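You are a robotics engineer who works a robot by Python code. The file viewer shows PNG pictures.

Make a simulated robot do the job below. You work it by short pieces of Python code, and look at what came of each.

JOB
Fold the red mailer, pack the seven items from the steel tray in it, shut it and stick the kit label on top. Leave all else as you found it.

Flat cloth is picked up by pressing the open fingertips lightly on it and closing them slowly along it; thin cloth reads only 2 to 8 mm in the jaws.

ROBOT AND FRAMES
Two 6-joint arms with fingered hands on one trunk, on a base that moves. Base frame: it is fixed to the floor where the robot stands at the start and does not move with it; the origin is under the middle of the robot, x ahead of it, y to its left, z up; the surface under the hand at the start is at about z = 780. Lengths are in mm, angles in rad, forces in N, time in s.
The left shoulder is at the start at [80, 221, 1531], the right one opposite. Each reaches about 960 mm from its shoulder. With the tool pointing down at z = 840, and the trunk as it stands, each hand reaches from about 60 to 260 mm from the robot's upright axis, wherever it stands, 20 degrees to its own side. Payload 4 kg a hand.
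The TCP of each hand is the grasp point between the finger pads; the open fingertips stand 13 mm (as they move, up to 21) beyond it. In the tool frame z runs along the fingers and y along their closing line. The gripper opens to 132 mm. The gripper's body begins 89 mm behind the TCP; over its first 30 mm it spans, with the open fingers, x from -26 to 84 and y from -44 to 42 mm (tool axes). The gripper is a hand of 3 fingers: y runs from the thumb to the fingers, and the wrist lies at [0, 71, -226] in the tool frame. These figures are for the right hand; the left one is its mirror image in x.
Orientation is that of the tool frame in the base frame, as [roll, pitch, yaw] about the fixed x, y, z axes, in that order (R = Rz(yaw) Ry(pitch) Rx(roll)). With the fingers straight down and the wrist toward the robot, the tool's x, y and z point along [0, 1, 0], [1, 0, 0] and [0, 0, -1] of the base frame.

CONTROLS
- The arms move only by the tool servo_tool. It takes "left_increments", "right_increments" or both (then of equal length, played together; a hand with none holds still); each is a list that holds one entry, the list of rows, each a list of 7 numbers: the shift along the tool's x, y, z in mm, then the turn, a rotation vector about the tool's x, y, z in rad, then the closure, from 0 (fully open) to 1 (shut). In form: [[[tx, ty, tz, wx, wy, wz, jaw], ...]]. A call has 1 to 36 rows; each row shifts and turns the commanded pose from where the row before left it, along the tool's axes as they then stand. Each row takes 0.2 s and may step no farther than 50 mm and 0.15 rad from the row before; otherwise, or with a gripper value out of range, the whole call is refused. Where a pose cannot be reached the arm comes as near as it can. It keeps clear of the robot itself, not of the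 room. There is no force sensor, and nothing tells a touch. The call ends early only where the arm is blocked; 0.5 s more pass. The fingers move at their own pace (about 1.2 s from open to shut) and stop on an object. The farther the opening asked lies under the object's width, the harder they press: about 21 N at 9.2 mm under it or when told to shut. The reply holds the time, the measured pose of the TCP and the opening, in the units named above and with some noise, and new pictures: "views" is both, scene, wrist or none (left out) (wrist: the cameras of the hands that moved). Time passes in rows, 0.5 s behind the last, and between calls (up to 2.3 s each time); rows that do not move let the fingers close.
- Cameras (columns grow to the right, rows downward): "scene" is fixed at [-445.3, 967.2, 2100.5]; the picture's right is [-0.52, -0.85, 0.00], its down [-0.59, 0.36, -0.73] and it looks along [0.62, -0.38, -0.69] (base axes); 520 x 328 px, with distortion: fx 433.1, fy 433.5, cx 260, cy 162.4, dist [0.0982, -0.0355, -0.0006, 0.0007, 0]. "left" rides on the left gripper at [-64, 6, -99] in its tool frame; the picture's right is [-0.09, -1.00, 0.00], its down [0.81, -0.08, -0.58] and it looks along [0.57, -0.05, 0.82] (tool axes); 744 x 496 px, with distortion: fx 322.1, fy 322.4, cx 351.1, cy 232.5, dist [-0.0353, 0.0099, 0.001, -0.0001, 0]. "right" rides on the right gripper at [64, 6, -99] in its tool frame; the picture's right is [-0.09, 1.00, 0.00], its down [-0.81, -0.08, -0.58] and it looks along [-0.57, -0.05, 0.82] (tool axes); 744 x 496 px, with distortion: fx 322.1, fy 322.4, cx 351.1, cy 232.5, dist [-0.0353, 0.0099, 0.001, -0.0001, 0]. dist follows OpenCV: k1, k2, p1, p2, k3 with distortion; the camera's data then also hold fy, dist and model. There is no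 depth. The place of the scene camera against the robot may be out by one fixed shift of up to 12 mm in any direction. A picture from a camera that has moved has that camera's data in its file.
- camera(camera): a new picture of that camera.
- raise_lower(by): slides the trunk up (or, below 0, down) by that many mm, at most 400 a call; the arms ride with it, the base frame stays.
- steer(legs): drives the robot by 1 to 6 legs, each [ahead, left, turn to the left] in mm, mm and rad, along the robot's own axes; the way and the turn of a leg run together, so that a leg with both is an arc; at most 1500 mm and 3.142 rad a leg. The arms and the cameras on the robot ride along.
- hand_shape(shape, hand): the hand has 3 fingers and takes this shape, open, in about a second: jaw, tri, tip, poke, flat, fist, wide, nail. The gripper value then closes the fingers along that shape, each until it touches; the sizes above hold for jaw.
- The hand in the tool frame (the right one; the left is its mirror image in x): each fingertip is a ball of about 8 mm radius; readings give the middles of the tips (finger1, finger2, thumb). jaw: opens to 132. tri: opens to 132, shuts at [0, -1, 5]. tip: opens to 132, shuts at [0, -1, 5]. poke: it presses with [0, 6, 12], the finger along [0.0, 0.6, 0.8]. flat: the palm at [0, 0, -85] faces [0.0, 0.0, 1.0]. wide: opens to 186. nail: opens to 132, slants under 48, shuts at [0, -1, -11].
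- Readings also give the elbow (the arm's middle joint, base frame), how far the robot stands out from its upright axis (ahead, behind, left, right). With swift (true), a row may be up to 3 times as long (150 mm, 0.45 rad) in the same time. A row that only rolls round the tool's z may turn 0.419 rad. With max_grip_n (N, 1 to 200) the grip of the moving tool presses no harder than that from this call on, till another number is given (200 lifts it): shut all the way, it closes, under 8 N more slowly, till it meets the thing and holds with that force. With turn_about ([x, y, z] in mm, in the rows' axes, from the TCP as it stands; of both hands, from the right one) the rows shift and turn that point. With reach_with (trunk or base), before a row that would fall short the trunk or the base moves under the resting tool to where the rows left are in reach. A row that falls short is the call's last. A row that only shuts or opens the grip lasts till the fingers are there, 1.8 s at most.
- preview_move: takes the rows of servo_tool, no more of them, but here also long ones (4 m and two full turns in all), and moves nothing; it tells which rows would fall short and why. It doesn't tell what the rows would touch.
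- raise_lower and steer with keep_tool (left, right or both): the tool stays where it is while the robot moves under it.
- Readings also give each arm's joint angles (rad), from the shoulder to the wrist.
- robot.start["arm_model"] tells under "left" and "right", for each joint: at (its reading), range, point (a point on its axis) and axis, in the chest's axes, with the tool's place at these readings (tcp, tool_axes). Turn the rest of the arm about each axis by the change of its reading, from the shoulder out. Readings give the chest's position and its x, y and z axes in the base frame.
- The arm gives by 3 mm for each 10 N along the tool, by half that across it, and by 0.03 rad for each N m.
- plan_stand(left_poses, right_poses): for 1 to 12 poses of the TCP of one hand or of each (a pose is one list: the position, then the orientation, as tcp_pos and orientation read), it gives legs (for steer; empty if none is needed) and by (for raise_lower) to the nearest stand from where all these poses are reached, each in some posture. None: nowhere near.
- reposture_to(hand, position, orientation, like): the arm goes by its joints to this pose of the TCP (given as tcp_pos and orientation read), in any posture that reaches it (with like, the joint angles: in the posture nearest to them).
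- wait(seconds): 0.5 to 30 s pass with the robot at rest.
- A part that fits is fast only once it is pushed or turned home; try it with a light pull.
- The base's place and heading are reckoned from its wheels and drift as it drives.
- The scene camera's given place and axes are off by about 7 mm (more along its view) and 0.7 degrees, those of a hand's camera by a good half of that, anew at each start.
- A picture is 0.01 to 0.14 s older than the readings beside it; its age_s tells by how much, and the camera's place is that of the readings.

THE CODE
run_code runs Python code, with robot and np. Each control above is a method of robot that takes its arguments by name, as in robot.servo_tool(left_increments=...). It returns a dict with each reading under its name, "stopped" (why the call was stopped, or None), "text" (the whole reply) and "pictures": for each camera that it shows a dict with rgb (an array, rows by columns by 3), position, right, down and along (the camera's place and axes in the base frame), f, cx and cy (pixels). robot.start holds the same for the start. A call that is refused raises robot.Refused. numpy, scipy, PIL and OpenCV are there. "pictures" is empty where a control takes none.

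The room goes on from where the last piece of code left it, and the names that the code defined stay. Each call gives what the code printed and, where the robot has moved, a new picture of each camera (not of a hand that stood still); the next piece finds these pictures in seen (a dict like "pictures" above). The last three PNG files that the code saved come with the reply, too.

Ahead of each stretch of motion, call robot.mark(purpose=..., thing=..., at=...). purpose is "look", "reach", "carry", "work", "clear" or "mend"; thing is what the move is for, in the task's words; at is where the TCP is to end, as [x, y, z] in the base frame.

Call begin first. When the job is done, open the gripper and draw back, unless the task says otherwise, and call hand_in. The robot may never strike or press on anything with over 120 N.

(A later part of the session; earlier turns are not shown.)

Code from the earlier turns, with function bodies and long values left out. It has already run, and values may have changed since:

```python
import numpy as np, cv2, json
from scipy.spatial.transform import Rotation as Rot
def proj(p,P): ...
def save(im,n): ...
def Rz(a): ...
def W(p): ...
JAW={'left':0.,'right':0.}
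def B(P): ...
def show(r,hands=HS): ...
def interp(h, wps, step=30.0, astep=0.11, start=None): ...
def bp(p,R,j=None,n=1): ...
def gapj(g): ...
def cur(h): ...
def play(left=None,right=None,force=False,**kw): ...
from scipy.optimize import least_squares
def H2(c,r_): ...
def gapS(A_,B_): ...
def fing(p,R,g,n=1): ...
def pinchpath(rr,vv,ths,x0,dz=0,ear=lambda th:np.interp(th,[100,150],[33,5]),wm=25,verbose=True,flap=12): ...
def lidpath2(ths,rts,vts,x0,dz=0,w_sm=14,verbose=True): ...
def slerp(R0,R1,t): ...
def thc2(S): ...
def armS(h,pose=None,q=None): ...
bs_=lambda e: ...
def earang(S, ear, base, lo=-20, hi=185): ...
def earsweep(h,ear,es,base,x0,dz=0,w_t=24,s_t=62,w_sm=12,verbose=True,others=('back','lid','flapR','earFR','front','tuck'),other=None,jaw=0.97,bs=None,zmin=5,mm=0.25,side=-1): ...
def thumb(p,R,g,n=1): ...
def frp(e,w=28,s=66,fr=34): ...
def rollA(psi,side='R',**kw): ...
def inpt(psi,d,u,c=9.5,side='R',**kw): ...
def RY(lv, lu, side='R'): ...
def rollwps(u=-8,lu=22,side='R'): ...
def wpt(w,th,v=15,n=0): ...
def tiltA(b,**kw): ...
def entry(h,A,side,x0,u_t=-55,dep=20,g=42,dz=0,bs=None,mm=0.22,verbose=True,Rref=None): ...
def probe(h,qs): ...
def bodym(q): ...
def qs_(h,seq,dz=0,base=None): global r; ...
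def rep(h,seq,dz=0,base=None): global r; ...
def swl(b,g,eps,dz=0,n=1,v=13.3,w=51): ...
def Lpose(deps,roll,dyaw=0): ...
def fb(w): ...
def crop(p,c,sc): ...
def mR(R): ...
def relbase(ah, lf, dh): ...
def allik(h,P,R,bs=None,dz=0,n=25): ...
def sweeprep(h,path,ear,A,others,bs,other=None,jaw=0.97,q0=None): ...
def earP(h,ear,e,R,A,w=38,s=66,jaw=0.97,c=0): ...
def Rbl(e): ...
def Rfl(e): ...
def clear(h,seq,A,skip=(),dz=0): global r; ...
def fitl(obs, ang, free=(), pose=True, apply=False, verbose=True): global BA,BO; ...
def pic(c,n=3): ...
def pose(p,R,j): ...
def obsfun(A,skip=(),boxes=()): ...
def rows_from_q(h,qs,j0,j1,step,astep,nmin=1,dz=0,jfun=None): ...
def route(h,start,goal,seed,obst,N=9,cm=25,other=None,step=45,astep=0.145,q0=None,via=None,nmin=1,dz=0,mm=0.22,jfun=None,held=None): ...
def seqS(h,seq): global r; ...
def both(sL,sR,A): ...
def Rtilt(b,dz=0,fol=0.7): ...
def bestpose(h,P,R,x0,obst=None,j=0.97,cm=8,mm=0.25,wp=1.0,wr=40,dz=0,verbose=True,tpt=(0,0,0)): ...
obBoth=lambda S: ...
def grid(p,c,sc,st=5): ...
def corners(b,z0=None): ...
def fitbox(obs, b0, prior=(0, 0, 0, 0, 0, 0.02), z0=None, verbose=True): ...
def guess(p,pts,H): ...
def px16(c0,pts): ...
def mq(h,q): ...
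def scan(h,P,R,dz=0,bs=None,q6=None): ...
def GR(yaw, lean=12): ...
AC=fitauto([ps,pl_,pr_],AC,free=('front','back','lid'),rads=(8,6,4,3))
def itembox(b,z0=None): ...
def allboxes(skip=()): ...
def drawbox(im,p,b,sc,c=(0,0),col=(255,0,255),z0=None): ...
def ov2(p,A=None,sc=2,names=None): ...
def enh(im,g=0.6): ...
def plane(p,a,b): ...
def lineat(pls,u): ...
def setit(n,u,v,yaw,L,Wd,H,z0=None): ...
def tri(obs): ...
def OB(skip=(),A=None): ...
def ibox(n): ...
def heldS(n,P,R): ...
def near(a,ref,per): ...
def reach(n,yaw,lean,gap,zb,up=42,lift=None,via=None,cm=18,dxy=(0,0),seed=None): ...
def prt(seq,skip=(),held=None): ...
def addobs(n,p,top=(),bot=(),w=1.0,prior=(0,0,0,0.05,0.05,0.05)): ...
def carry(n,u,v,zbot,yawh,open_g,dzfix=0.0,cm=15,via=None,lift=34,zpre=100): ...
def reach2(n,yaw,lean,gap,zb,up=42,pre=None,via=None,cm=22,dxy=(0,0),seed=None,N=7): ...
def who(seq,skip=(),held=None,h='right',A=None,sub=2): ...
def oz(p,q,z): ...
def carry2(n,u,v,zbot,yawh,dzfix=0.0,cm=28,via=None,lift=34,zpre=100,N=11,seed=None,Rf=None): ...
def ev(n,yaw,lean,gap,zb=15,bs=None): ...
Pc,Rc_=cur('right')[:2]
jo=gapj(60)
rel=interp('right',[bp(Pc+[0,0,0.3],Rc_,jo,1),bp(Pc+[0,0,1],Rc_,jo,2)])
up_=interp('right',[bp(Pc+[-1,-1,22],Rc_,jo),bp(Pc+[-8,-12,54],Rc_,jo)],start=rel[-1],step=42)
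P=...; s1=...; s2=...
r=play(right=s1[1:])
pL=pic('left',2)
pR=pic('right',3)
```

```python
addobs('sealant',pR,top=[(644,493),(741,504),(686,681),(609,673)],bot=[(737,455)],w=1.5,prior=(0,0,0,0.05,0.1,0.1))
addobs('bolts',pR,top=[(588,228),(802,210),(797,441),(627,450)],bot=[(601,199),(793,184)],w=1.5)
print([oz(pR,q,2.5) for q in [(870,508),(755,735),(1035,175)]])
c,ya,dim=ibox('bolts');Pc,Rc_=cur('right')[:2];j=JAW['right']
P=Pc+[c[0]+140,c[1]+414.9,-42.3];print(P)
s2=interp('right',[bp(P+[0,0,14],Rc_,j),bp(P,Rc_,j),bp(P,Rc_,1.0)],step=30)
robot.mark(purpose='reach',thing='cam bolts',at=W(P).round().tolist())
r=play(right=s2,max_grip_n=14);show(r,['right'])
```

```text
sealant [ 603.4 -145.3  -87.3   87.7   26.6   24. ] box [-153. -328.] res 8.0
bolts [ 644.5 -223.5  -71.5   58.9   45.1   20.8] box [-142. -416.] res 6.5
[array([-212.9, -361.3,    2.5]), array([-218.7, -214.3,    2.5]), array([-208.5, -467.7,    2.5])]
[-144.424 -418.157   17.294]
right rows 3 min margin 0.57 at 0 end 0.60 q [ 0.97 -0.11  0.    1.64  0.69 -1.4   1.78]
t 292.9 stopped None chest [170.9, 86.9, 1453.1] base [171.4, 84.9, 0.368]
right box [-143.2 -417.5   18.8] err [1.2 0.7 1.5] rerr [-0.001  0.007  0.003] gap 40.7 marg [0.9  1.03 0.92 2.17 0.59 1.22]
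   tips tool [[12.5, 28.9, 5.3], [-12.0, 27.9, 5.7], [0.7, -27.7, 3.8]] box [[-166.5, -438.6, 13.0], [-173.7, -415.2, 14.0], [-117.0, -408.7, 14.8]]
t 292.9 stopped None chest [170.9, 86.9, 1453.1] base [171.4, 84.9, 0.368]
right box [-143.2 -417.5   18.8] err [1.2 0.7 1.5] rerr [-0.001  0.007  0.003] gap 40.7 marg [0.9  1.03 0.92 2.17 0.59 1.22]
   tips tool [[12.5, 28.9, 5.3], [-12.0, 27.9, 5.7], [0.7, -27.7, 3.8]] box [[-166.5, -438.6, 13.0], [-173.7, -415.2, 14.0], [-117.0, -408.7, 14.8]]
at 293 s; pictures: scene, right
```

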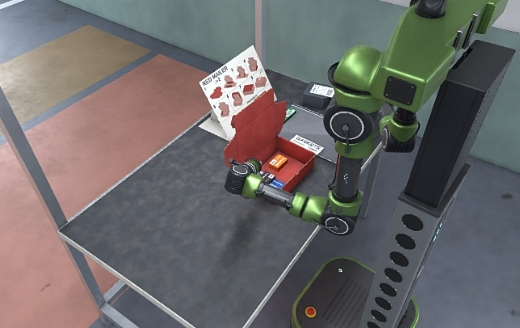

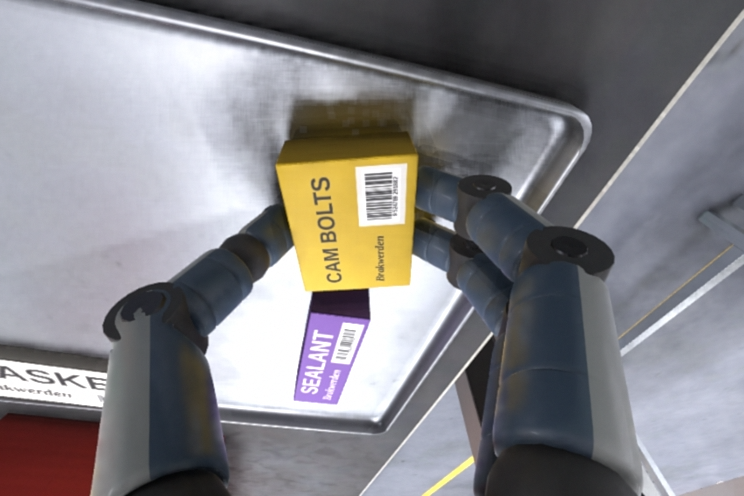

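```python
pR0=pic('right',2)
C=np.array([oz(pR0,q,23.3) for q in [(554,328),(836,306),(821,570),(609,582)]]);e=C[0]+C[1]-C[2]-C[3];print(C.mean(0),np.linalg.norm(C-np.roll(C,1,0),axis=1).round(1),np.degrees(np.arctan2(e[1],e[0])))
setit('bolts',*C.mean(0)[:2],np.degrees(np.arctan2(e[1],e[0])),59,45,20.8,2.5)
s1,s2,P,R,new=carry2('bolts',-35,-66,2.5,-90,via=[(-110,-320,110),(-60,-170,140)],zpre=70,cm=28,N=11,lift=36)
robot.mark(purpose='carry',thing='cam bolts',at=W(P).round().tolist())
```

```text
[-145.35  -416.925   23.3  ] [59.2 44.1 59.2 45.1] -71.79453905340122
right 15 rows; margin 0.25 (row 8, joint 4) body 0.27 (row 4) low -4
(-144,-418,27|8 sealant-held) (-144,-418,53|9 sealant-held) (-130,-383,72|20 sealant-held) (-116,-346,84|32 sealant-f200) (-104,-309,95|43 sealant-f100) (-92,-272,105|55 sealant-f200) (-81,-236,115|63 outR-held) (-70,-198,124|33 outR-th00) (-60,-159,132|24 outR-th00) (-49,-118,135|28 outR-f100) (-40,-79,124|22 inR-f100) (-34,-64,85|23 inR-f110) (-34,-64,57|14 inR-f120) (-34,-64,29|6 base-f100) (-34,-64,17|-5 base-f100)
at 293 s; pictures: none, as the robot has not moved
```

```python
r=play(right=s1+s2);show(r,['right']);setit(*new)
pL=pic('left',2);pR=pic('right',2)
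save(ov2(pL,AC,1.5),'b.png');save(ov2(pR,AC,1.5),'c.png')
```

```text
right rows 15 min margin 0.25 at 8 end 0.51 q [-0.11  0.    0.    1.52  0.7  -1.5   1.66]
t 296.4 stopped None chest [171.1, 88.4, 1454.1] base [171.3, 84.9, 0.368]
right box [-34.  -63.3  20.8] err [-0.2  0.9  3.5] rerr [-0.001  0.005  0.003] gap 40.3 marg [1.75 1.14 1.03 2.16 0.5  1.33]
   tips tool [[12.5, 28.9, 5.3], [-12.5, 27.8, 6.0], [0.7, -27.7, 3.8]] box [[-21.7, -92.2, 14.8], [-46.7, -91.2, 15.5], [-33.6, -35.6, 17.0]]
t 296.4 stopped None chest [171.1, 88.4, 1454.1] base [171.3, 84.9, 0.368]
right box [-34.  -63.3  20.8] err [-0.2  0.9  3.5] rerr [-0.001  0.005  0.003] gap 40.3 marg [1.75 1.14 1.03 2.16 0.5  1.33]
   tips tool [[12.5, 28.9, 5.3], [-12.5, 27.8, 6.0], [0.7, -27.7, 3.8]] box [[-21.7, -92.2, 14.8], [-46.7, -91.2, 15.5], [-33.6, -35.6, 17.0]]
at 296 s; pictures: scene, right, b.png, c.png
```

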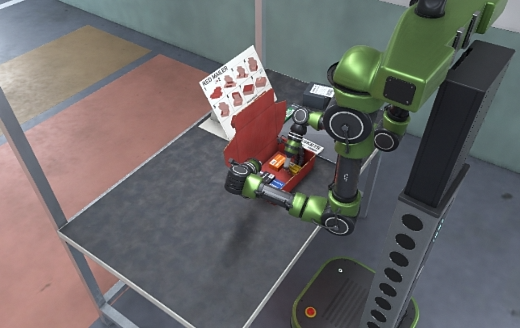

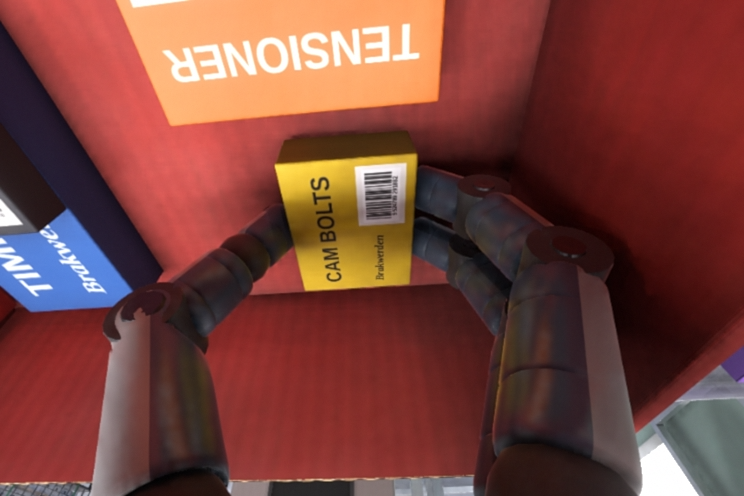

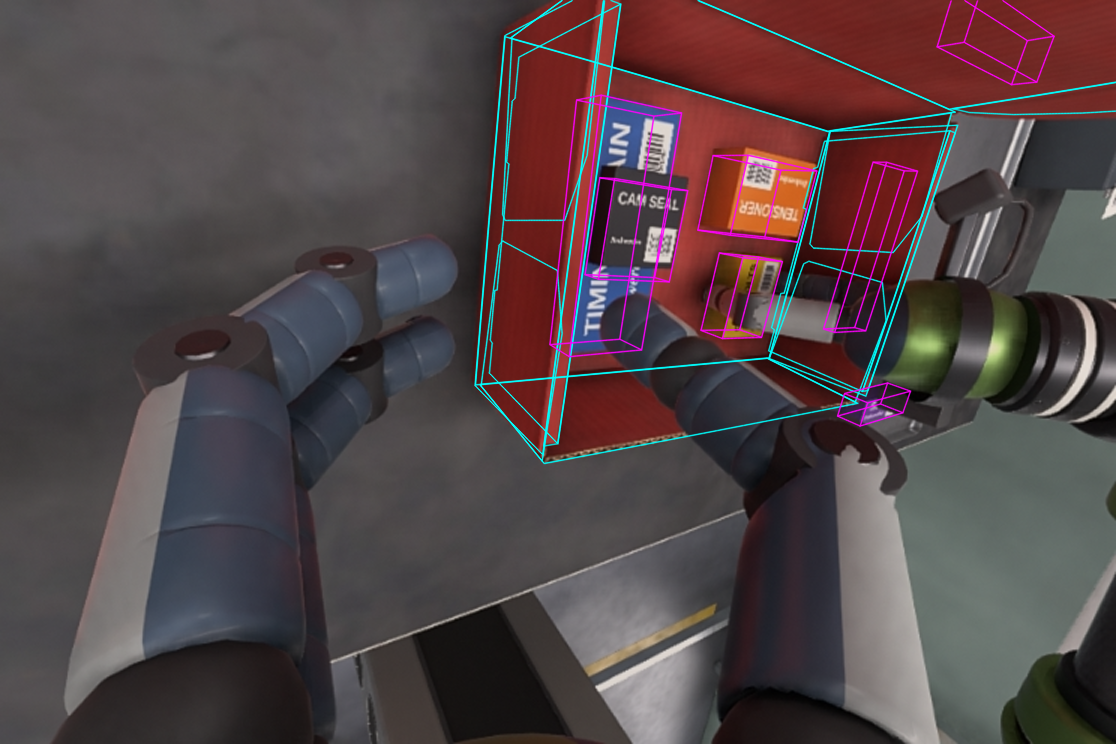

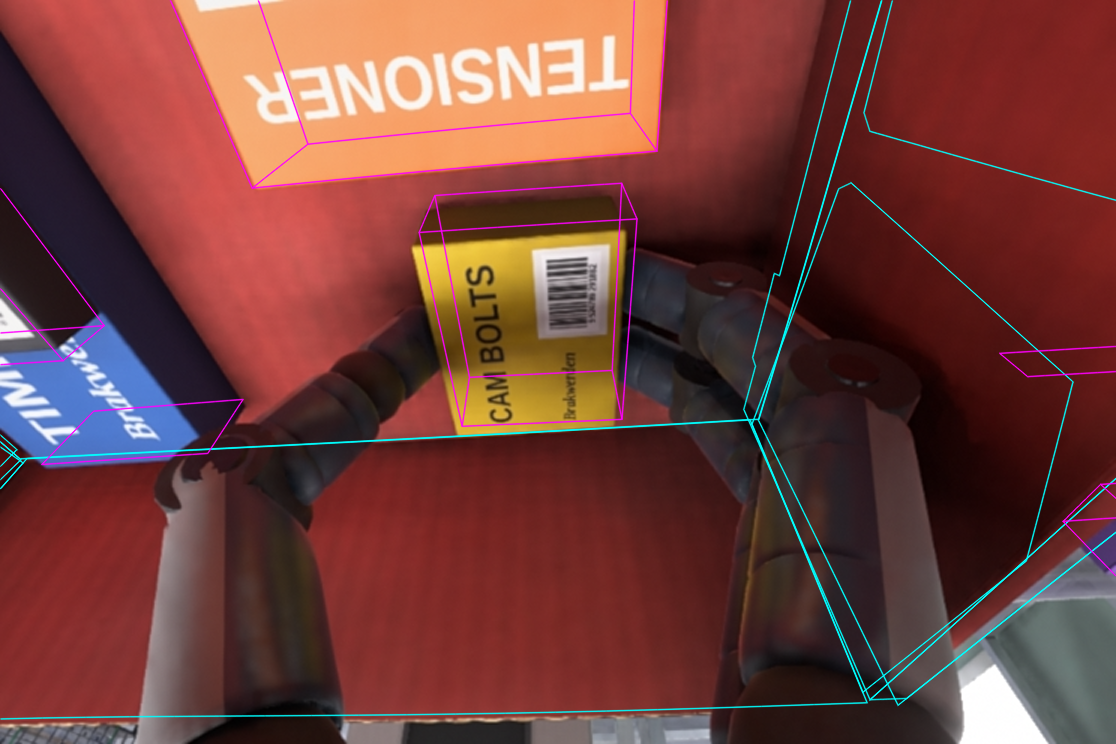

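```python
setit('bolts',-37.5,-64,-0.5,59,45,20.8,2.5)
c,ya,dim=ibox('sealant')
def GX(yaw,lean,roll): return GR(yaw,lean)@Rot.from_rotvec([np.radians(roll),0,0]).as_matrix()
for yaw,lean,roll in[(-177,-6,0),(-177,-6,-8),(-177,-6,8),(-177,-8,-12),(-177,-4,-14),(-173,-6,-10),(-177,-10,-10)]:
    R=GX(yaw,lean,roll);P=np.array([c[0],c[1]-6,20]);o=[]
    for dz in (0,45,90):
        m,q=scan('right',P+[0,0,dz],R);o.append((round(float(m),2),round(float(bodym(q)),2)))
    print(yaw,lean,roll,o,R[:,2].round(2),[(R@np.array(t))[2].round(1) for t in([12,20,5],[-12,20,5],[0,-20,4])])
```

```text
-177 -6 0 [(0.1, 0.1), (0.08, 0.08), (0.08, 0.08)] [-0.01  0.1  -0.99] [np.float64(-6.2), np.float64(-3.7), np.float64(-4.0)]
-177 -6 -8 [(0.15, 0.15), (0.14, 0.14), (0.15, 0.15)] [-0.14  0.1  -0.98] [np.float64(-3.4), np.float64(-0.9), np.float64(-6.7)]
-177 -6 8 [(0.05, 0.05), (0.03, 0.03), (0.03, 0.03)] [ 0.13  0.11 -0.98] [np.float64(-8.9), np.float64(-6.4), np.float64(-1.2)]
-177 -8 -12 [(0.2, 0.2), (0.19, 0.19), (0.2, 0.2)] [-0.21  0.13 -0.97] [np.float64(-2.4), np.float64(0.9), np.float64(-8.0)]
-177 -4 -14 [(0.18, 0.18), (0.18, 0.18), (0.18, 0.18)] [-0.25  0.05 -0.97] [np.float64(-0.9), np.float64(0.8), np.float64(-8.7)]
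-173 -6 -10 [(0.17, 0.17), (0.17, 0.17), (0.17, 0.17)] [-0.18  0.08 -0.98] [np.float64(-2.7), np.float64(-0.2), np.float64(-7.4)]
-177 -10 -10 [(0.2, 0.2), (0.19, 0.19), (0.2, 0.2)] [-0.18  0.16 -0.97] [np.float64(-3.5), np.float64(0.7), np.float64(-7.3)]
at 296 s; pictures: none, as the robot has not moved
```

```python
Pc,Rc_=cur('right')[:2]
jo=gapj(52)
rel=interp('right',[bp(Pc+[0,0,-0.7],Rc_,jo,1),bp(Pc+[0,0,0],Rc_,jo,2)])
up_=interp('right',[bp(Pc+[0,1,30],Rc_,jo),bp(Pc+[-1,4,70],Rc_,jo)],start=rel[-1],step=42)
R=GX(-177,-7,-8);c,ya,dim=ibox('sealant');P=np.array([c[0],c[1],19.5])-R@np.array([0,0,4.6])
s1=up_+route('right',up_[-1],pose(P+[0,0,40],R,gapj(44)),[0.85,-0.3,0,1.9,0.65,-1.3,2.2],OB(),N=11,via=[(-45,-110,135),(-90,-220,120)],cm=28,other=lambda x:armS('left'))
who(s1)
```

```text
right 13 rows; margin 0.33 (row 2, joint 4) body 0.14 (row 12) low 26
(-34,-63,47|6 bolts-f100) (-35,-60,87|18 inR-f111) (-45,-74,126|22 inR-f100) (-55,-104,135|24 inR-f100) (-64,-132,136|29 outR-f200) (-73,-159,134|27 inR-th00) (-82,-185,129|25 outR-th00) (-93,-209,120|33 outR-th00) (-104,-233,110|53 outR-th00) (-115,-257,98|52 sealant-f100) (-127,-281,87|41 sealant-f100) (-139,-305,75|30 sealant-f100) (-152,-329,64|17 sealant-th00)
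at 296 s; pictures: none, as the robot has not moved
```

```python
robot.mark(purpose='clear',thing='cam bolts',at=up_[-1][0].round().tolist())
r=play(right=rel+up_[:1])
robot.mark(purpose='reach',thing='sealant',at=W(P).round().tolist())
r=play(right=s1[1:]);show(r,['right'])
pR=pic('right',3)
save(ov2(pR,None,2),'c.png')
```

```text
right rows 4 min margin 0.44 at 3 end 0.44 q [-0.11 -0.01  0.    1.61  0.7  -1.56  1.71]
t 298.4 stopped None chest [170.6, 88.3, 1454.1] base [171.4, 84.8, 0.368]
right box [-34.3 -62.9  49.9] err [-0.6  0.3  2.6] rerr [-0.     0.003  0.003] gap 51.5 marg [1.75 1.13 0.93 2.16 0.44 1.28]
   tips tool [[11.8, 33.7, 4.8], [-11.4, 33.5, 6.5], [0.6, -34.1, 4.7]] box [[-22.7, -96.5, 44.4], [-46.0, -96.4, 44.0], [-34.1, -28.8, 45.2]]
right rows 12 min margin 0.33 at 1 end 0.63 q [ 0.72 -0.28  0.    1.93  0.47 -1.34  2.37]
t 301.4 stopped None chest [170.2, 87.2, 1455.0] base [171.4, 84.9, 0.368]
right box [-152.2 -327.4   67.6] err [-0.2  1.6  3.6] rerr [0.001 0.006 0.001] gap 43.9 marg [1.14 0.86 0.61 2.39 0.66 0.63]
   tips tool [[11.9, 30.0, 5.1], [-12.4, 30.1, 4.8], [0.2, -30.6, 3.9]] box [[-182.0, -340.7, 65.4], [-183.3, -316.7, 68.7], [-122.6, -325.0, 59.4]]
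t 301.4 stopped None chest [170.2, 87.2, 1455.0] base [171.4, 84.9, 0.368]
right box [-152.2 -327.4   67.6] err [-0.2  1.6  3.6] rerr [0.001 0.006 0.001] gap 43.9 marg [1.14 0.86 0.61 2.39 0.66 0.63]
   tips tool [[11.9, 30.0, 5.1], [-12.4, 30.1, 4.8], [0.2, -30.6, 3.9]] box [[-182.0, -340.7, 65.4], [-183.3, -316.7, 68.7], [-122.6, -325.0, 59.4]]
at 301 s; pictures: scene, right, c.png
```

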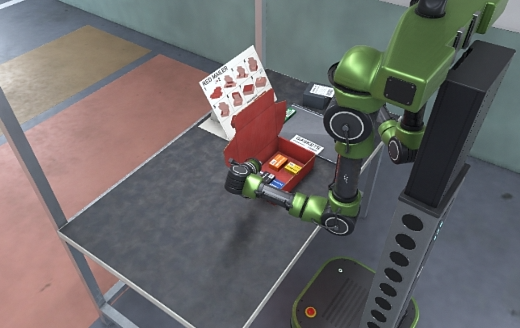

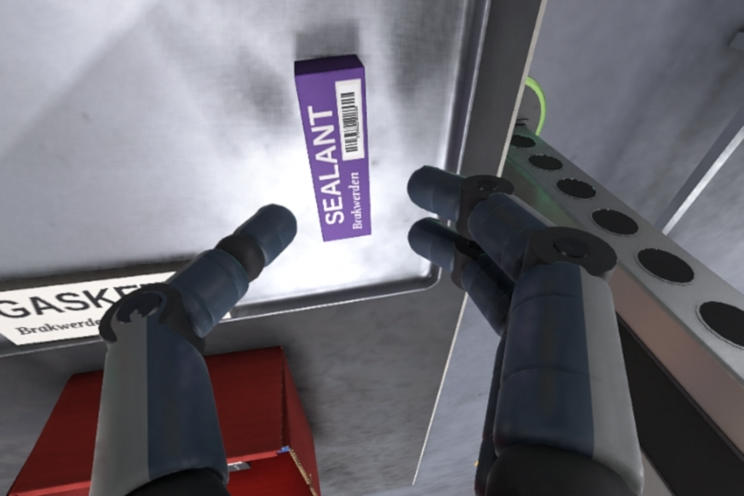

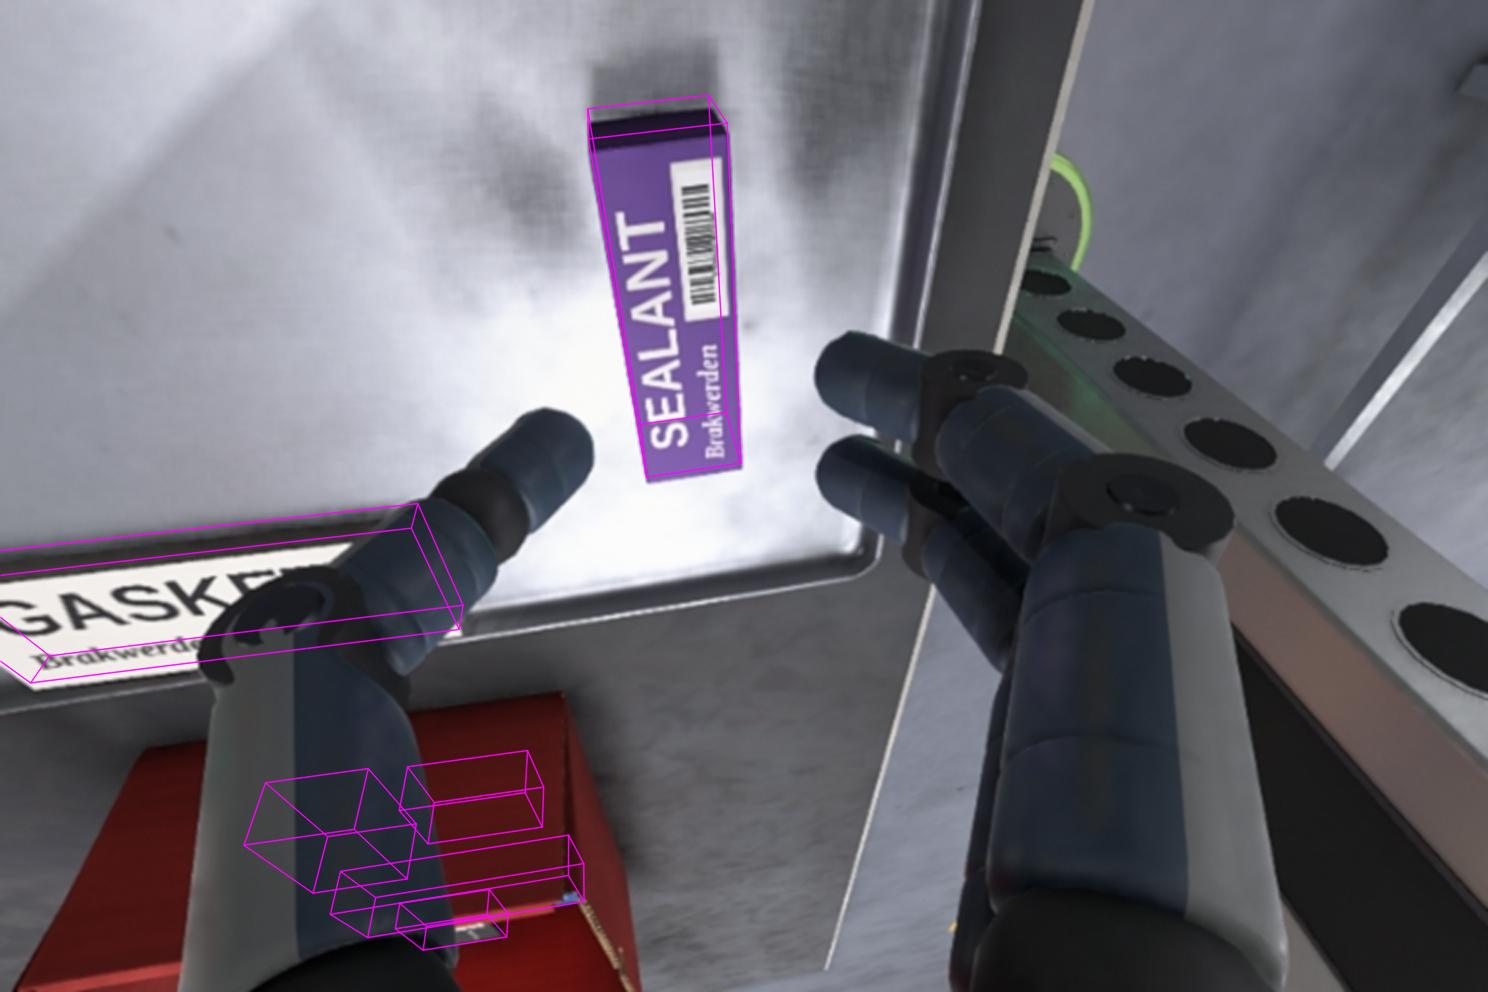

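```python
C=np.array([oz(pR,q,26.5) for q in [(590,152),(730,135),(743,469),(648,484)]]);e=C[0]+C[1]-C[2]-C[3];print(C.mean(0),np.linalg.norm(C-np.roll(C,1,0),axis=1).round(1),np.degrees(np.arctan2(e[1],e[0])))
setit('sealant',*C.mean(0)[:2],np.degrees(np.arctan2(e[1],e[0])),86,27,24,2.5)
c,ya,dim=ibox('sealant');Pc,Rc_=cur('right')[:2];j=JAW['right']
P=Pc+[c[0]+152.6-1,c[1]+326.8,-44];print(P)
s2=interp('right',[bp(P+[0,0,14],Rc_,j),bp(P,Rc_,j),bp(P,Rc_,1.0)],step=31)
robot.mark(purpose='reach',thing='sealant',at=W(P).round().tolist())
r=play(right=s2,max_grip_n=12);show(r,['right'])
```

```text
[-153.075 -325.925   26.5  ] [88.2 27.2 87.9 27.2] -87.16846271574396
[-153.434 -328.064   20.021]
right rows 3 min margin 0.68 at 0 end 0.70 q [ 0.72 -0.27  0.    1.8   0.49 -1.22  2.31]
t 303.8 stopped None chest [170.2, 87.1, 1455.0] base [171.4, 84.9, 0.368]
right box [-154.3 -326.4   22.7] err [-0.8  1.7  2.7] rerr [0.001 0.006 0.002] gap 25.9 marg [1.14 0.87 0.74 2.37 0.77 0.7 ]
   tips tool [[12.0, 20.7, 5.5], [-12.5, 19.0, 5.4], [0.3, -21.3, 3.3]] box [[-174.9, -339.1, 18.8], [-174.5, -314.7, 21.7], [-133.7, -324.8, 16.4]]
t 303.8 stopped None chest [170.2, 87.1, 1455.0] base [171.4, 84.9, 0.368]
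right box [-154.3 -326.4   22.7] err [-0.8  1.7  2.7] rerr [0.001 0.006 0.002] gap 25.9 marg [1.14 0.87 0.74 2.37 0.77 0.7 ]
   tips tool [[12.0, 20.7, 5.5], [-12.5, 19.0, 5.4], [0.3, -21.3, 3.3]] box [[-174.9, -339.1, 18.8], [-174.5, -314.7, 21.7], [-133.7, -324.8, 16.4]]
at 304 s; pictures: scene, right
```

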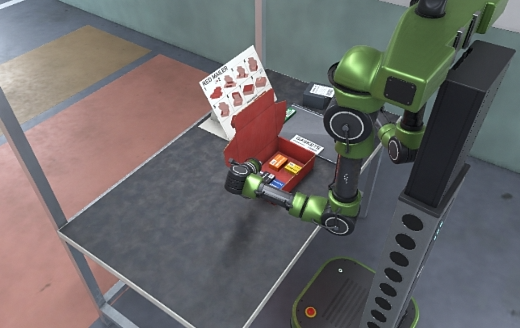

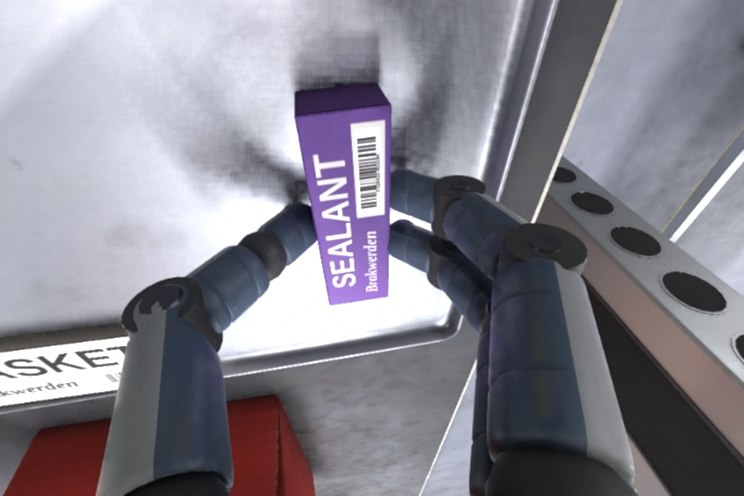

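```python
pR0=pic('right',2)
C=np.array([oz(pR0,q,26.5) for q in [(590,232),(783,208),(775,592),(660,610)]]);e=C[0]+C[1]-C[2]-C[3];print(C.mean(0),np.linalg.norm(C-np.roll(C,1,0),axis=1).round(1),np.degrees(np.arctan2(e[1],e[0])))
setit('sealant',*C.mean(0)[:2],np.degrees(np.arctan2(e[1],e[0])),88,27,24,2.5)
s1,s2,P,R,new=carry2('sealant',-32,-1,2.5,-90,via=[(-110,-250,105),(-60,-140,140)],zpre=70,cm=28,N=11,lift=36)
print(P,new)
```

```text
[-153.4 -325.9   26.5] [87.9 27.  88.1 26.8] -87.39448105379795
right 16 rows; margin 0.36 (row 9, joint 4) body 0.14 (row 1) low -1
(-153,-328,30|69 rim-held) (-153,-328,56|71 rim-held) (-139,-301,69|59 rim-held) (-125,-275,83|54 rim-held) (-111,-248,97|56 rim-held) (-97,-222,110|41 outR-held) (-84,-195,122|27 outR-held) (-71,-167,132|25 outR-held) (-57,-138,134|27 inR-th00) (-44,-107,132|26 inR-held) (-33,-73,121|27 inR-f100) (-25,-37,107|27 front-held) (-32,-2,88|17 front-held) (-32,-2,60|11 tens-held) (-32,-2,32|-1 tens-held) (-32,-2,20|-3 chain-th10)
[-31.588  -1.914  20.021] ('sealant', -32, -1, np.float64(-1.3757254061605266), np.float64(88.0), np.float64(27.0), np.float64(24.0), 2.5)
at 304 s; pictures: none, as the robot has not moved
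```

```python
s1,s2,P,R,new=carry2('sealant',-34.5,-4.5,2.5,-89,via=[(-110,-250,105),(-60,-140,140)],zpre=72,cm=28,N=11,lift=36)
robot.mark(purpose='carry',thing='sealant',at=W(P).round().tolist())
r=play(right=s1+s2);show(r,['right']);setit(*new)
pL=pic('left',2);pR=pic('right',2)
save(ov2(pL,AC,1.5),'b.png');save(ov2(pR,AC,1.5),'c.png')
```

```text
right 16 rows; margin 0.35 (row 9, joint 4) body 0.14 (row 1) low -1
(-153,-328,30|69 rim-held) (-153,-328,56|71 rim-held) (-139,-301,70|58 rim-held) (-125,-274,83|54 rim-held) (-111,-247,97|56 rim-held) (-98,-220,110|40 outR-held) (-85,-193,123|27 outR-held) (-72,-166,132|25 outR-held) (-58,-137,134|27 inR-th00) (-45,-107,132|26 inR-held) (-33,-73,123|28 inR-f100) (-26,-38,109|27 front-held) (-34,-5,90|15 front-held) (-34,-5,61|12 tens-held) (-34,-5,32|-2 tens-held) (-34,-5,20|-3 base-th00)
right rows 16 min margin 0.35 at 9 end 0.55 q [-0.32  0.1   0.    1.42  0.57 -1.46  1.88]
t 307.6 stopped None chest [170.0, 85.7, 1455.6] base [171.3, 84.8, 0.368]
right box [-32.2  -5.2  30.7] err [ 1.9  0.2 10.7] rerr [0.001 0.001 0.004] gap 28.0 marg [1.54 1.24 1.11 2.29 0.52 1.1 ]
   tips tool [[11.9, 20.6, 4.3], [-12.1, 21.0, 4.7], [0.8, -17.9, 1.4]] box [[-20.5, -26.1, 27.8], [-44.3, -26.7, 30.4], [-32.0, 12.3, 26.8]]
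t 307.6 stopped None chest [170.0, 85.7, 1455.6] base [171.3, 84.8, 0.368]
right box [-32.2  -5.2  30.7] err [ 1.9  0.2 10.7] rerr [0.001 0.001 0.004] gap 28.0 marg [1.54 1.24 1.11 2.29 0.52 1.1 ]
   tips tool [[11.9, 20.6, 4.3], [-12.1, 21.0, 4.7], [0.8, -17.9, 1.4]] box [[-20.5, -26.1, 27.8], [-44.3, -26.7, 30.4], [-32.0, 12.3, 26.8]]
at 308 s; pictures: scene, right, b.png, c.png
```

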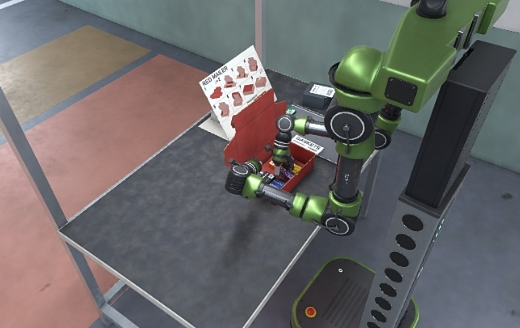

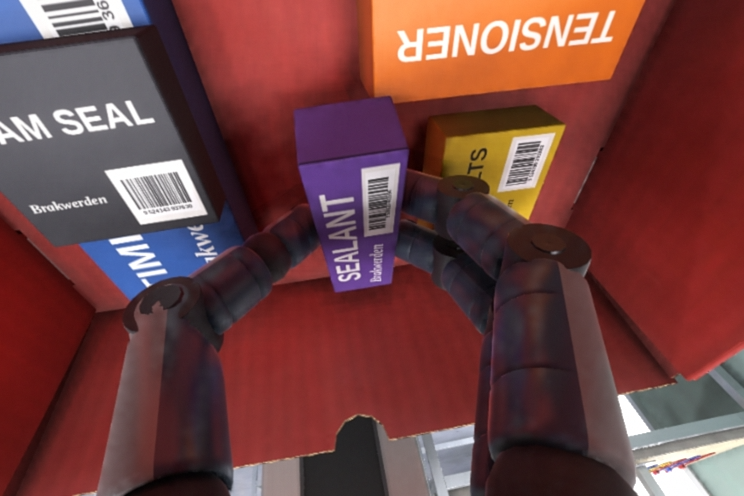

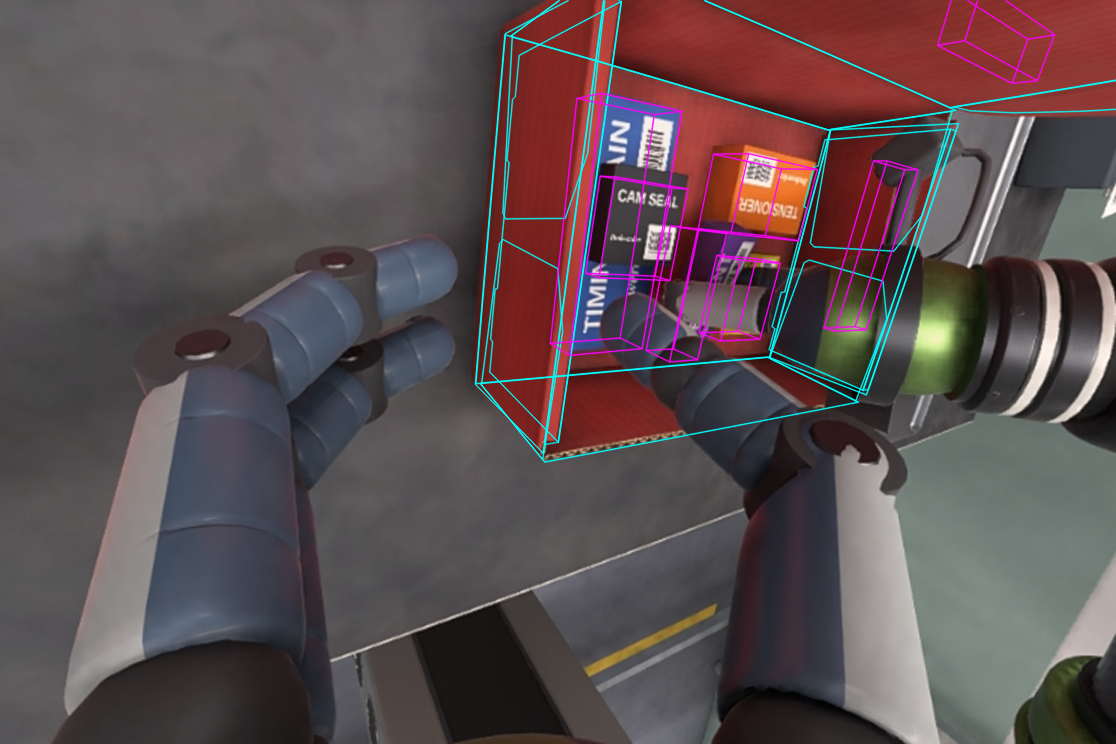

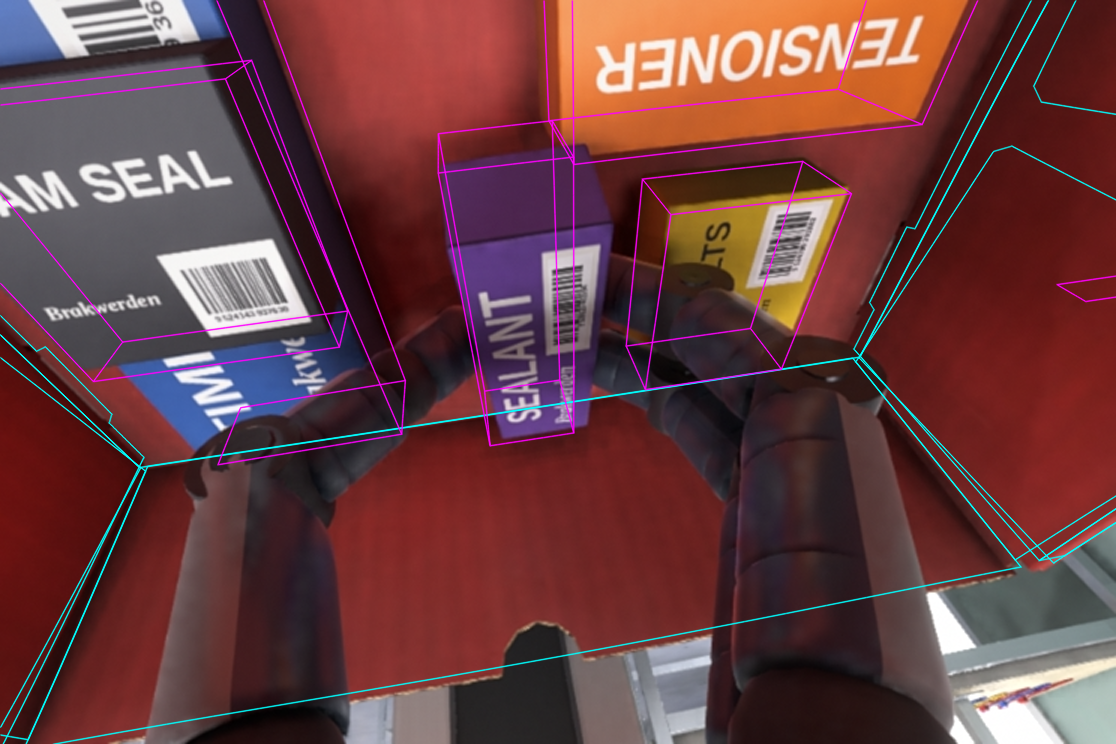

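```python
def o15(p,q,z): return oz(p,(q[0]*4/3,q[1]*4/3),z)
print('far bottom',[o15(pR,q,30.5) for q in [(441,165),(588,146)]])
print('tens top',[o15(pR,q,30.5) for q in [(563,152),(922,118)]],'bot',o15(pR,(540,115),2.5))
print('bolts',[o15(pR,q,23.3) for q in [(668,207),(848,188)]])
print('chain',[o15(pR,q,25) for q in [(360,362),(118,366),(222,22)]], 'seal',[o15(pR,q,38.5) for q in [(203,56),(316,328),(80,368)]])
# pose of the sealant from its 6 visible corners
def sc_(x):
    Rr=Rot.from_rotvec(x[3:]).as_matrix();L,Wd,H=44,13.5,12
    return np.array([W(x[:3]+Rr@np.array(c)) for c in [(L,Wd,-H),(L,-Wd,-H),(L,Wd,H),(L,-Wd,H),(-L,Wd,H),(-L,-Wd,H)]])
px=np.array([H2(q[0]*4/3,q[1]*4/3) for q in [(441,165),(588,146),(448,246),(613,222),(502,438),(589,427)]])
so=least_squares(lambda x:(proj(pR,sc_(x))-px).ravel(),[-34,-5,28,0,-0.3,0]);print(so.x[:3].round(1),np.degrees(so.x[3:]).round(1),np.abs(so.fun).max());print([B(p).round(1) for p in sc_(so.x)])
```

```text
far bottom [array([12.5,  7.6, 30.5]), array([ 12.6, -20.3,  30.5])]
tens top [array([ 12.1, -15.5,  30.5]), array([ 10.8, -89.9,  30.5])] bot [ 10.9 -15.5   2.5]
bolts [array([ -5.9, -40.9,  23.3]), array([ -6.7, -85.4,  23.3])]
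chain [array([-37.3,  38.1,  25. ]), array([-27.2,  94.2,  25. ]), array([37.6, 37.9, 25. ])] seal [array([35.1, 37.2, 38.5]), array([-14.6,  38.9,  38.5]), array([-16.1,  88.6,  38.5])]
[-33.7  -7.8  25.5] [ -1.5 -15.9   1.6] 3.674036656672243
[array([11.6,  6.8, 25.5]), array([ 12.3, -20.2,  26.3]), array([ 5. ,  7.3, 48.6]), array([  5.7, -19.7,  49.4]), array([-79.6,   4.5,  24.6]), array([-78.9, -22.5,  25.4])]
at 308 s; pictures: none, as the robot has not moved
```

```python
Pc,Rc_=cur('right')[:2];R2=Rz(np.radians(6))@Rc_
P2=Pc+[-1.5,0.5,0]
sq=interp('right',[bp(Pc+[0,0,9],Rc_,1.0),bp(P2+[0,0,10],R2,1.0),bp(P2+[0,0,10],R2,1.0),bp(P2+[0,0,4],R2,1.0),bp(P2,R2,1.0)])
robot.mark(purpose='mend',thing='sealant',at=W(P2).round().tolist())
r=play(right=sq);show(r,['right'])
pR=pic('right',2);save(ov2(pR,AC,1.5),'c.png')
```

```text
right rows 5 min margin 0.48 at 1 end 0.50 q [-0.33  0.11  0.    1.4   0.57 -1.51  1.8 ]
t 309.2 stopped None chest [170.3, 87.2, 1454.3] base [171.4, 84.9, 0.368]
right box [-35.6  -3.7  24. ] err [-0.   1.2  4. ] rerr [-0.003  0.007  0.002] gap 26.7 marg [1.53 1.25 1.12 2.29 0.48 1.19]
   tips tool [[11.4, 19.7, 5.1], [-12.4, 20.3, 5.1], [-0.3, -19.3, 3.2]] box [[-22.5, -22.6, 20.2], [-45.9, -25.7, 23.4], [-38.6, 14.8, 18.3]]
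t 309.2 stopped None chest [170.3, 87.2, 1454.3] base [171.4, 84.9, 0.368]
right box [-35.6  -3.7  24. ] err [-0.   1.2  4. ] rerr [-0.003  0.007  0.002] gap 26.7 marg [1.53 1.25 1.12 2.29 0.48 1.19]
   tips tool [[11.4, 19.7, 5.1], [-12.4, 20.3, 5.1], [-0.3, -19.3, 3.2]] box [[-22.5, -22.6, 20.2], [-45.9, -25.7, 23.4], [-38.6, 14.8, 18.3]]
at 309 s; pictures: scene, right, c.png
```

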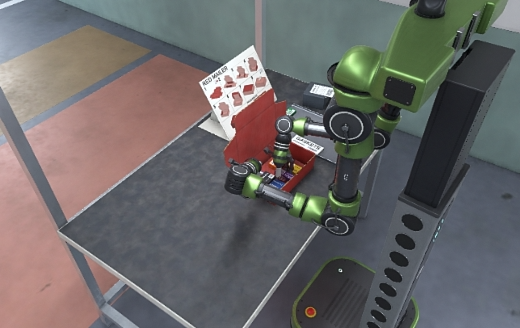

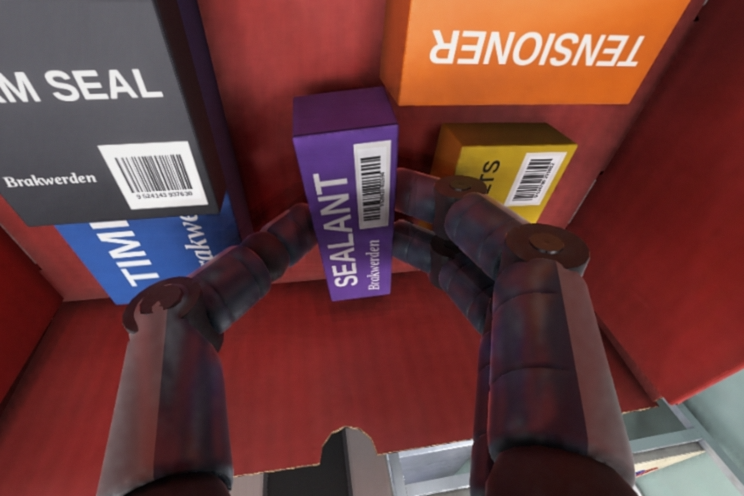

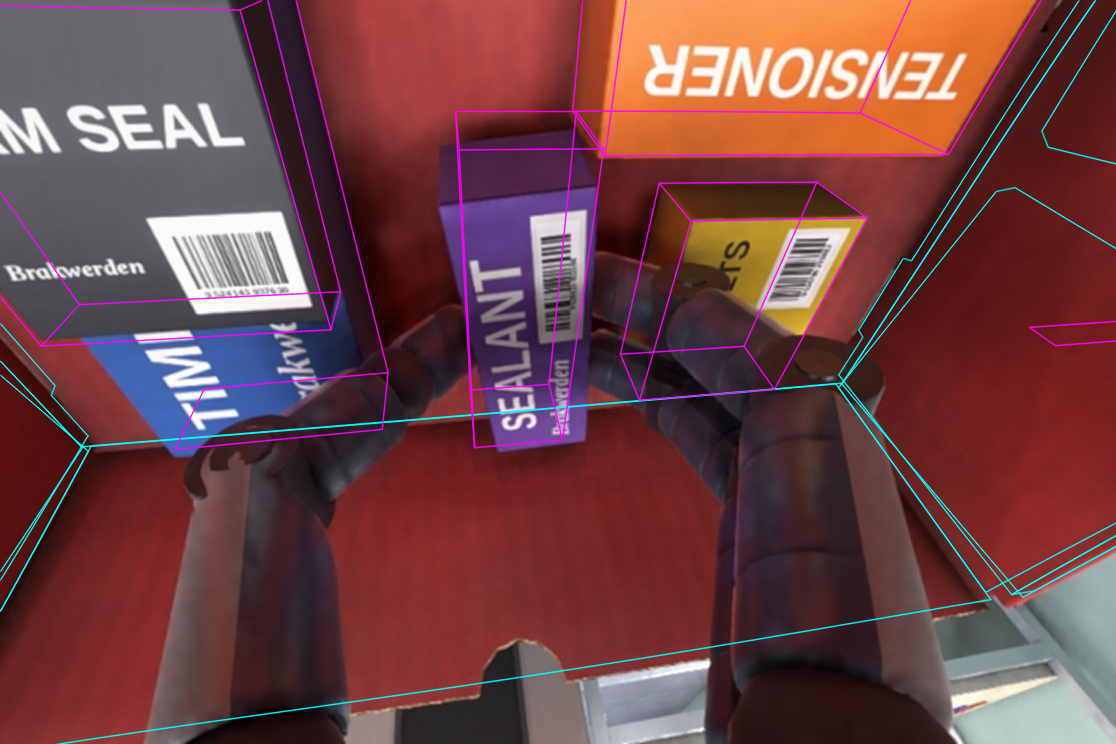

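```python
setit('sealant',-36,-5,6,88,27,24,2.5);setit('tens',36,-52.7,-90.8,74,49,28,2.5);setit('bolts',-36,-63,-1,59,45,20.8,2.5);setit('seal',9.5,63,-91.5,52,52,13,25.5);setit('chain',-1,66,0.5,139,56,23,2.5)
Pc,Rc_=cur('right')[:2]
jo=gapj(34)
rel=interp('right',[bp(Pc+[0,0,-2.5],Rc_,1.0),bp(Pc+[0,0,-2],Rc_,jo),bp(Pc+[0,0,-1],Rc_,jo,3)])
up_=interp('right',[bp(Pc+[0,0,26],Rc_,jo),bp(Pc+[2,-4,66],Rc_,jo)],start=rel[-1],step=42)
R=GR(-180,-2);P=np.array([4,-236.5,58.])
s1=up_+route('right',up_[-1],pose(P,R,0.0),[0.2,-0.11,0,1.75,0.2,-0.95,2.88],OB(),N=11,via=[(-25,-80,135),(-10,-190,130)],cm=28,other=lambda x:armS('left'),mm=0.1,jfun=lambda f:jo*min(1,(1-f)*2.2))
who(s1)
```

```text
right 14 rows; margin 0.10 (row 13, joint 5) body 0.50 (row 13) low 23
(-36,-5,46|2 sealant-th00) (-34,-9,86|17 sealant-th00) (-28,-27,96|41 sealant-th00) (-23,-45,106|40 lid-cam) (-18,-63,115|36 inR-f100) (-13,-81,124|28 inR-f100) (-9,-100,130|27 inR-f100) (-5,-119,133|29 outR-f100) (-2,-139,135|29 inR-th00) (1,-159,134|25 outR-th00) (3,-179,126|23 outR-th00) (4,-198,108|27 outR-th00) (4,-217,85|39 flapR-th11) (4,-236,58|30 gask-f100)
at 309 s; pictures: none, as the robot has not moved
```

```python
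robot.mark(purpose='clear',thing='sealant',at=up_[-1][0].round().tolist())
r=play(right=rel+up_[:1])
robot.mark(purpose='reach',thing='gaskets',at=W([4,-236,15]).round().tolist())
r=play(right=s1[1:]);show(r,['right'])
r=robot.hand_shape(shape='wide',hand='right');JAW['right']=0.0;show(r,['right'])
pL=pic('left',2);pR=pic('right',3)
save(ov2(pL,AC,1.5),'b.png');save(ov2(pR,None,2),'c.png')
```

```text
right rows 6 min margin 0.43 at 5 end 0.43 q [-0.33  0.1   0.    1.5   0.57 -1.58  1.84]
t 311.4 stopped None chest [170.3, 87.2, 1454.3] base [171.3, 84.9, 0.368]
right box [-36.2  -5.3  48.8] err [-0.6 -0.4  2.8] rerr [0.001 0.003 0.002] gap 33.7 marg [1.53 1.24 1.04 2.29 0.42 1.15]
   tips tool [[12.1, 23.7, 4.4], [-11.7, 24.2, 4.7], [-0.4, -25.0, 4.4]] box [[-21.8, -27.9, 46.2], [-45.3, -31.0, 48.9], [-40.1, 18.6, 41.1]]
right rows 13 min margin 0.10 at 12 end 0.10 q [ 0.2  -0.12  0.    1.75  0.19 -0.96  2.9 ]
t 314.6 stopped None chest [170.1, 85.4, 1455.5] base [171.4, 84.8, 0.368]
right box [   5.2 -237.4   59.9] err [ 1.2 -0.9  1.9] rerr [-0.002  0.005  0.001] gap 130.3 marg [1.66 1.03 0.79 2.67 1.03 0.1 ]
   tips tool [[11.4, 71.3, 4.6], [-11.7, 72.8, 4.5], [0.2, -73.5, 4.8]] box [[-66.1, -248.7, 55.3], [-67.7, -225.6, 56.2], [78.6, -237.3, 54.7]]
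t 314.6 stopped None chest [170.1, 85.4, 1455.5] base [171.4, 84.8, 0.368]
right box [   5.2 -237.4   59.9] err [ 1.2 -0.9  1.9] rerr [-0.002  0.005  0.001] gap 130.3 marg [1.66 1.03 0.79 2.67 1.03 0.1 ]
   tips tool [[11.4, 71.3, 4.6], [-11.7, 72.8, 4.5], [0.2, -73.5, 4.8]] box [[-66.1, -248.7, 55.3], [-67.7, -225.6, 56.2], [78.6, -237.3, 54.7]]
t 315.5 stopped None chest [170.0, 85.5, 1455.5] base [171.3, 84.8, 0.368]
right box [   5.1 -236.8   60.4] err [ 1.1 -0.3  2.4] rerr [-0.002  0.004  0.002] gap 184.7 marg [1.66 1.02 0.79 2.67 1.03 0.1 ]
   tips tool [[12.7, 101.0, -11.9], [-11.2, 100.9, -12.3], [-0.3, -102.4, -13.7]] box [[-95.8, -250.1, 72.3], [-95.8, -226.2, 73.5], [107.5, -236.8, 73.6]]
at 316 s; pictures: scene, right, b.png, c.png
```

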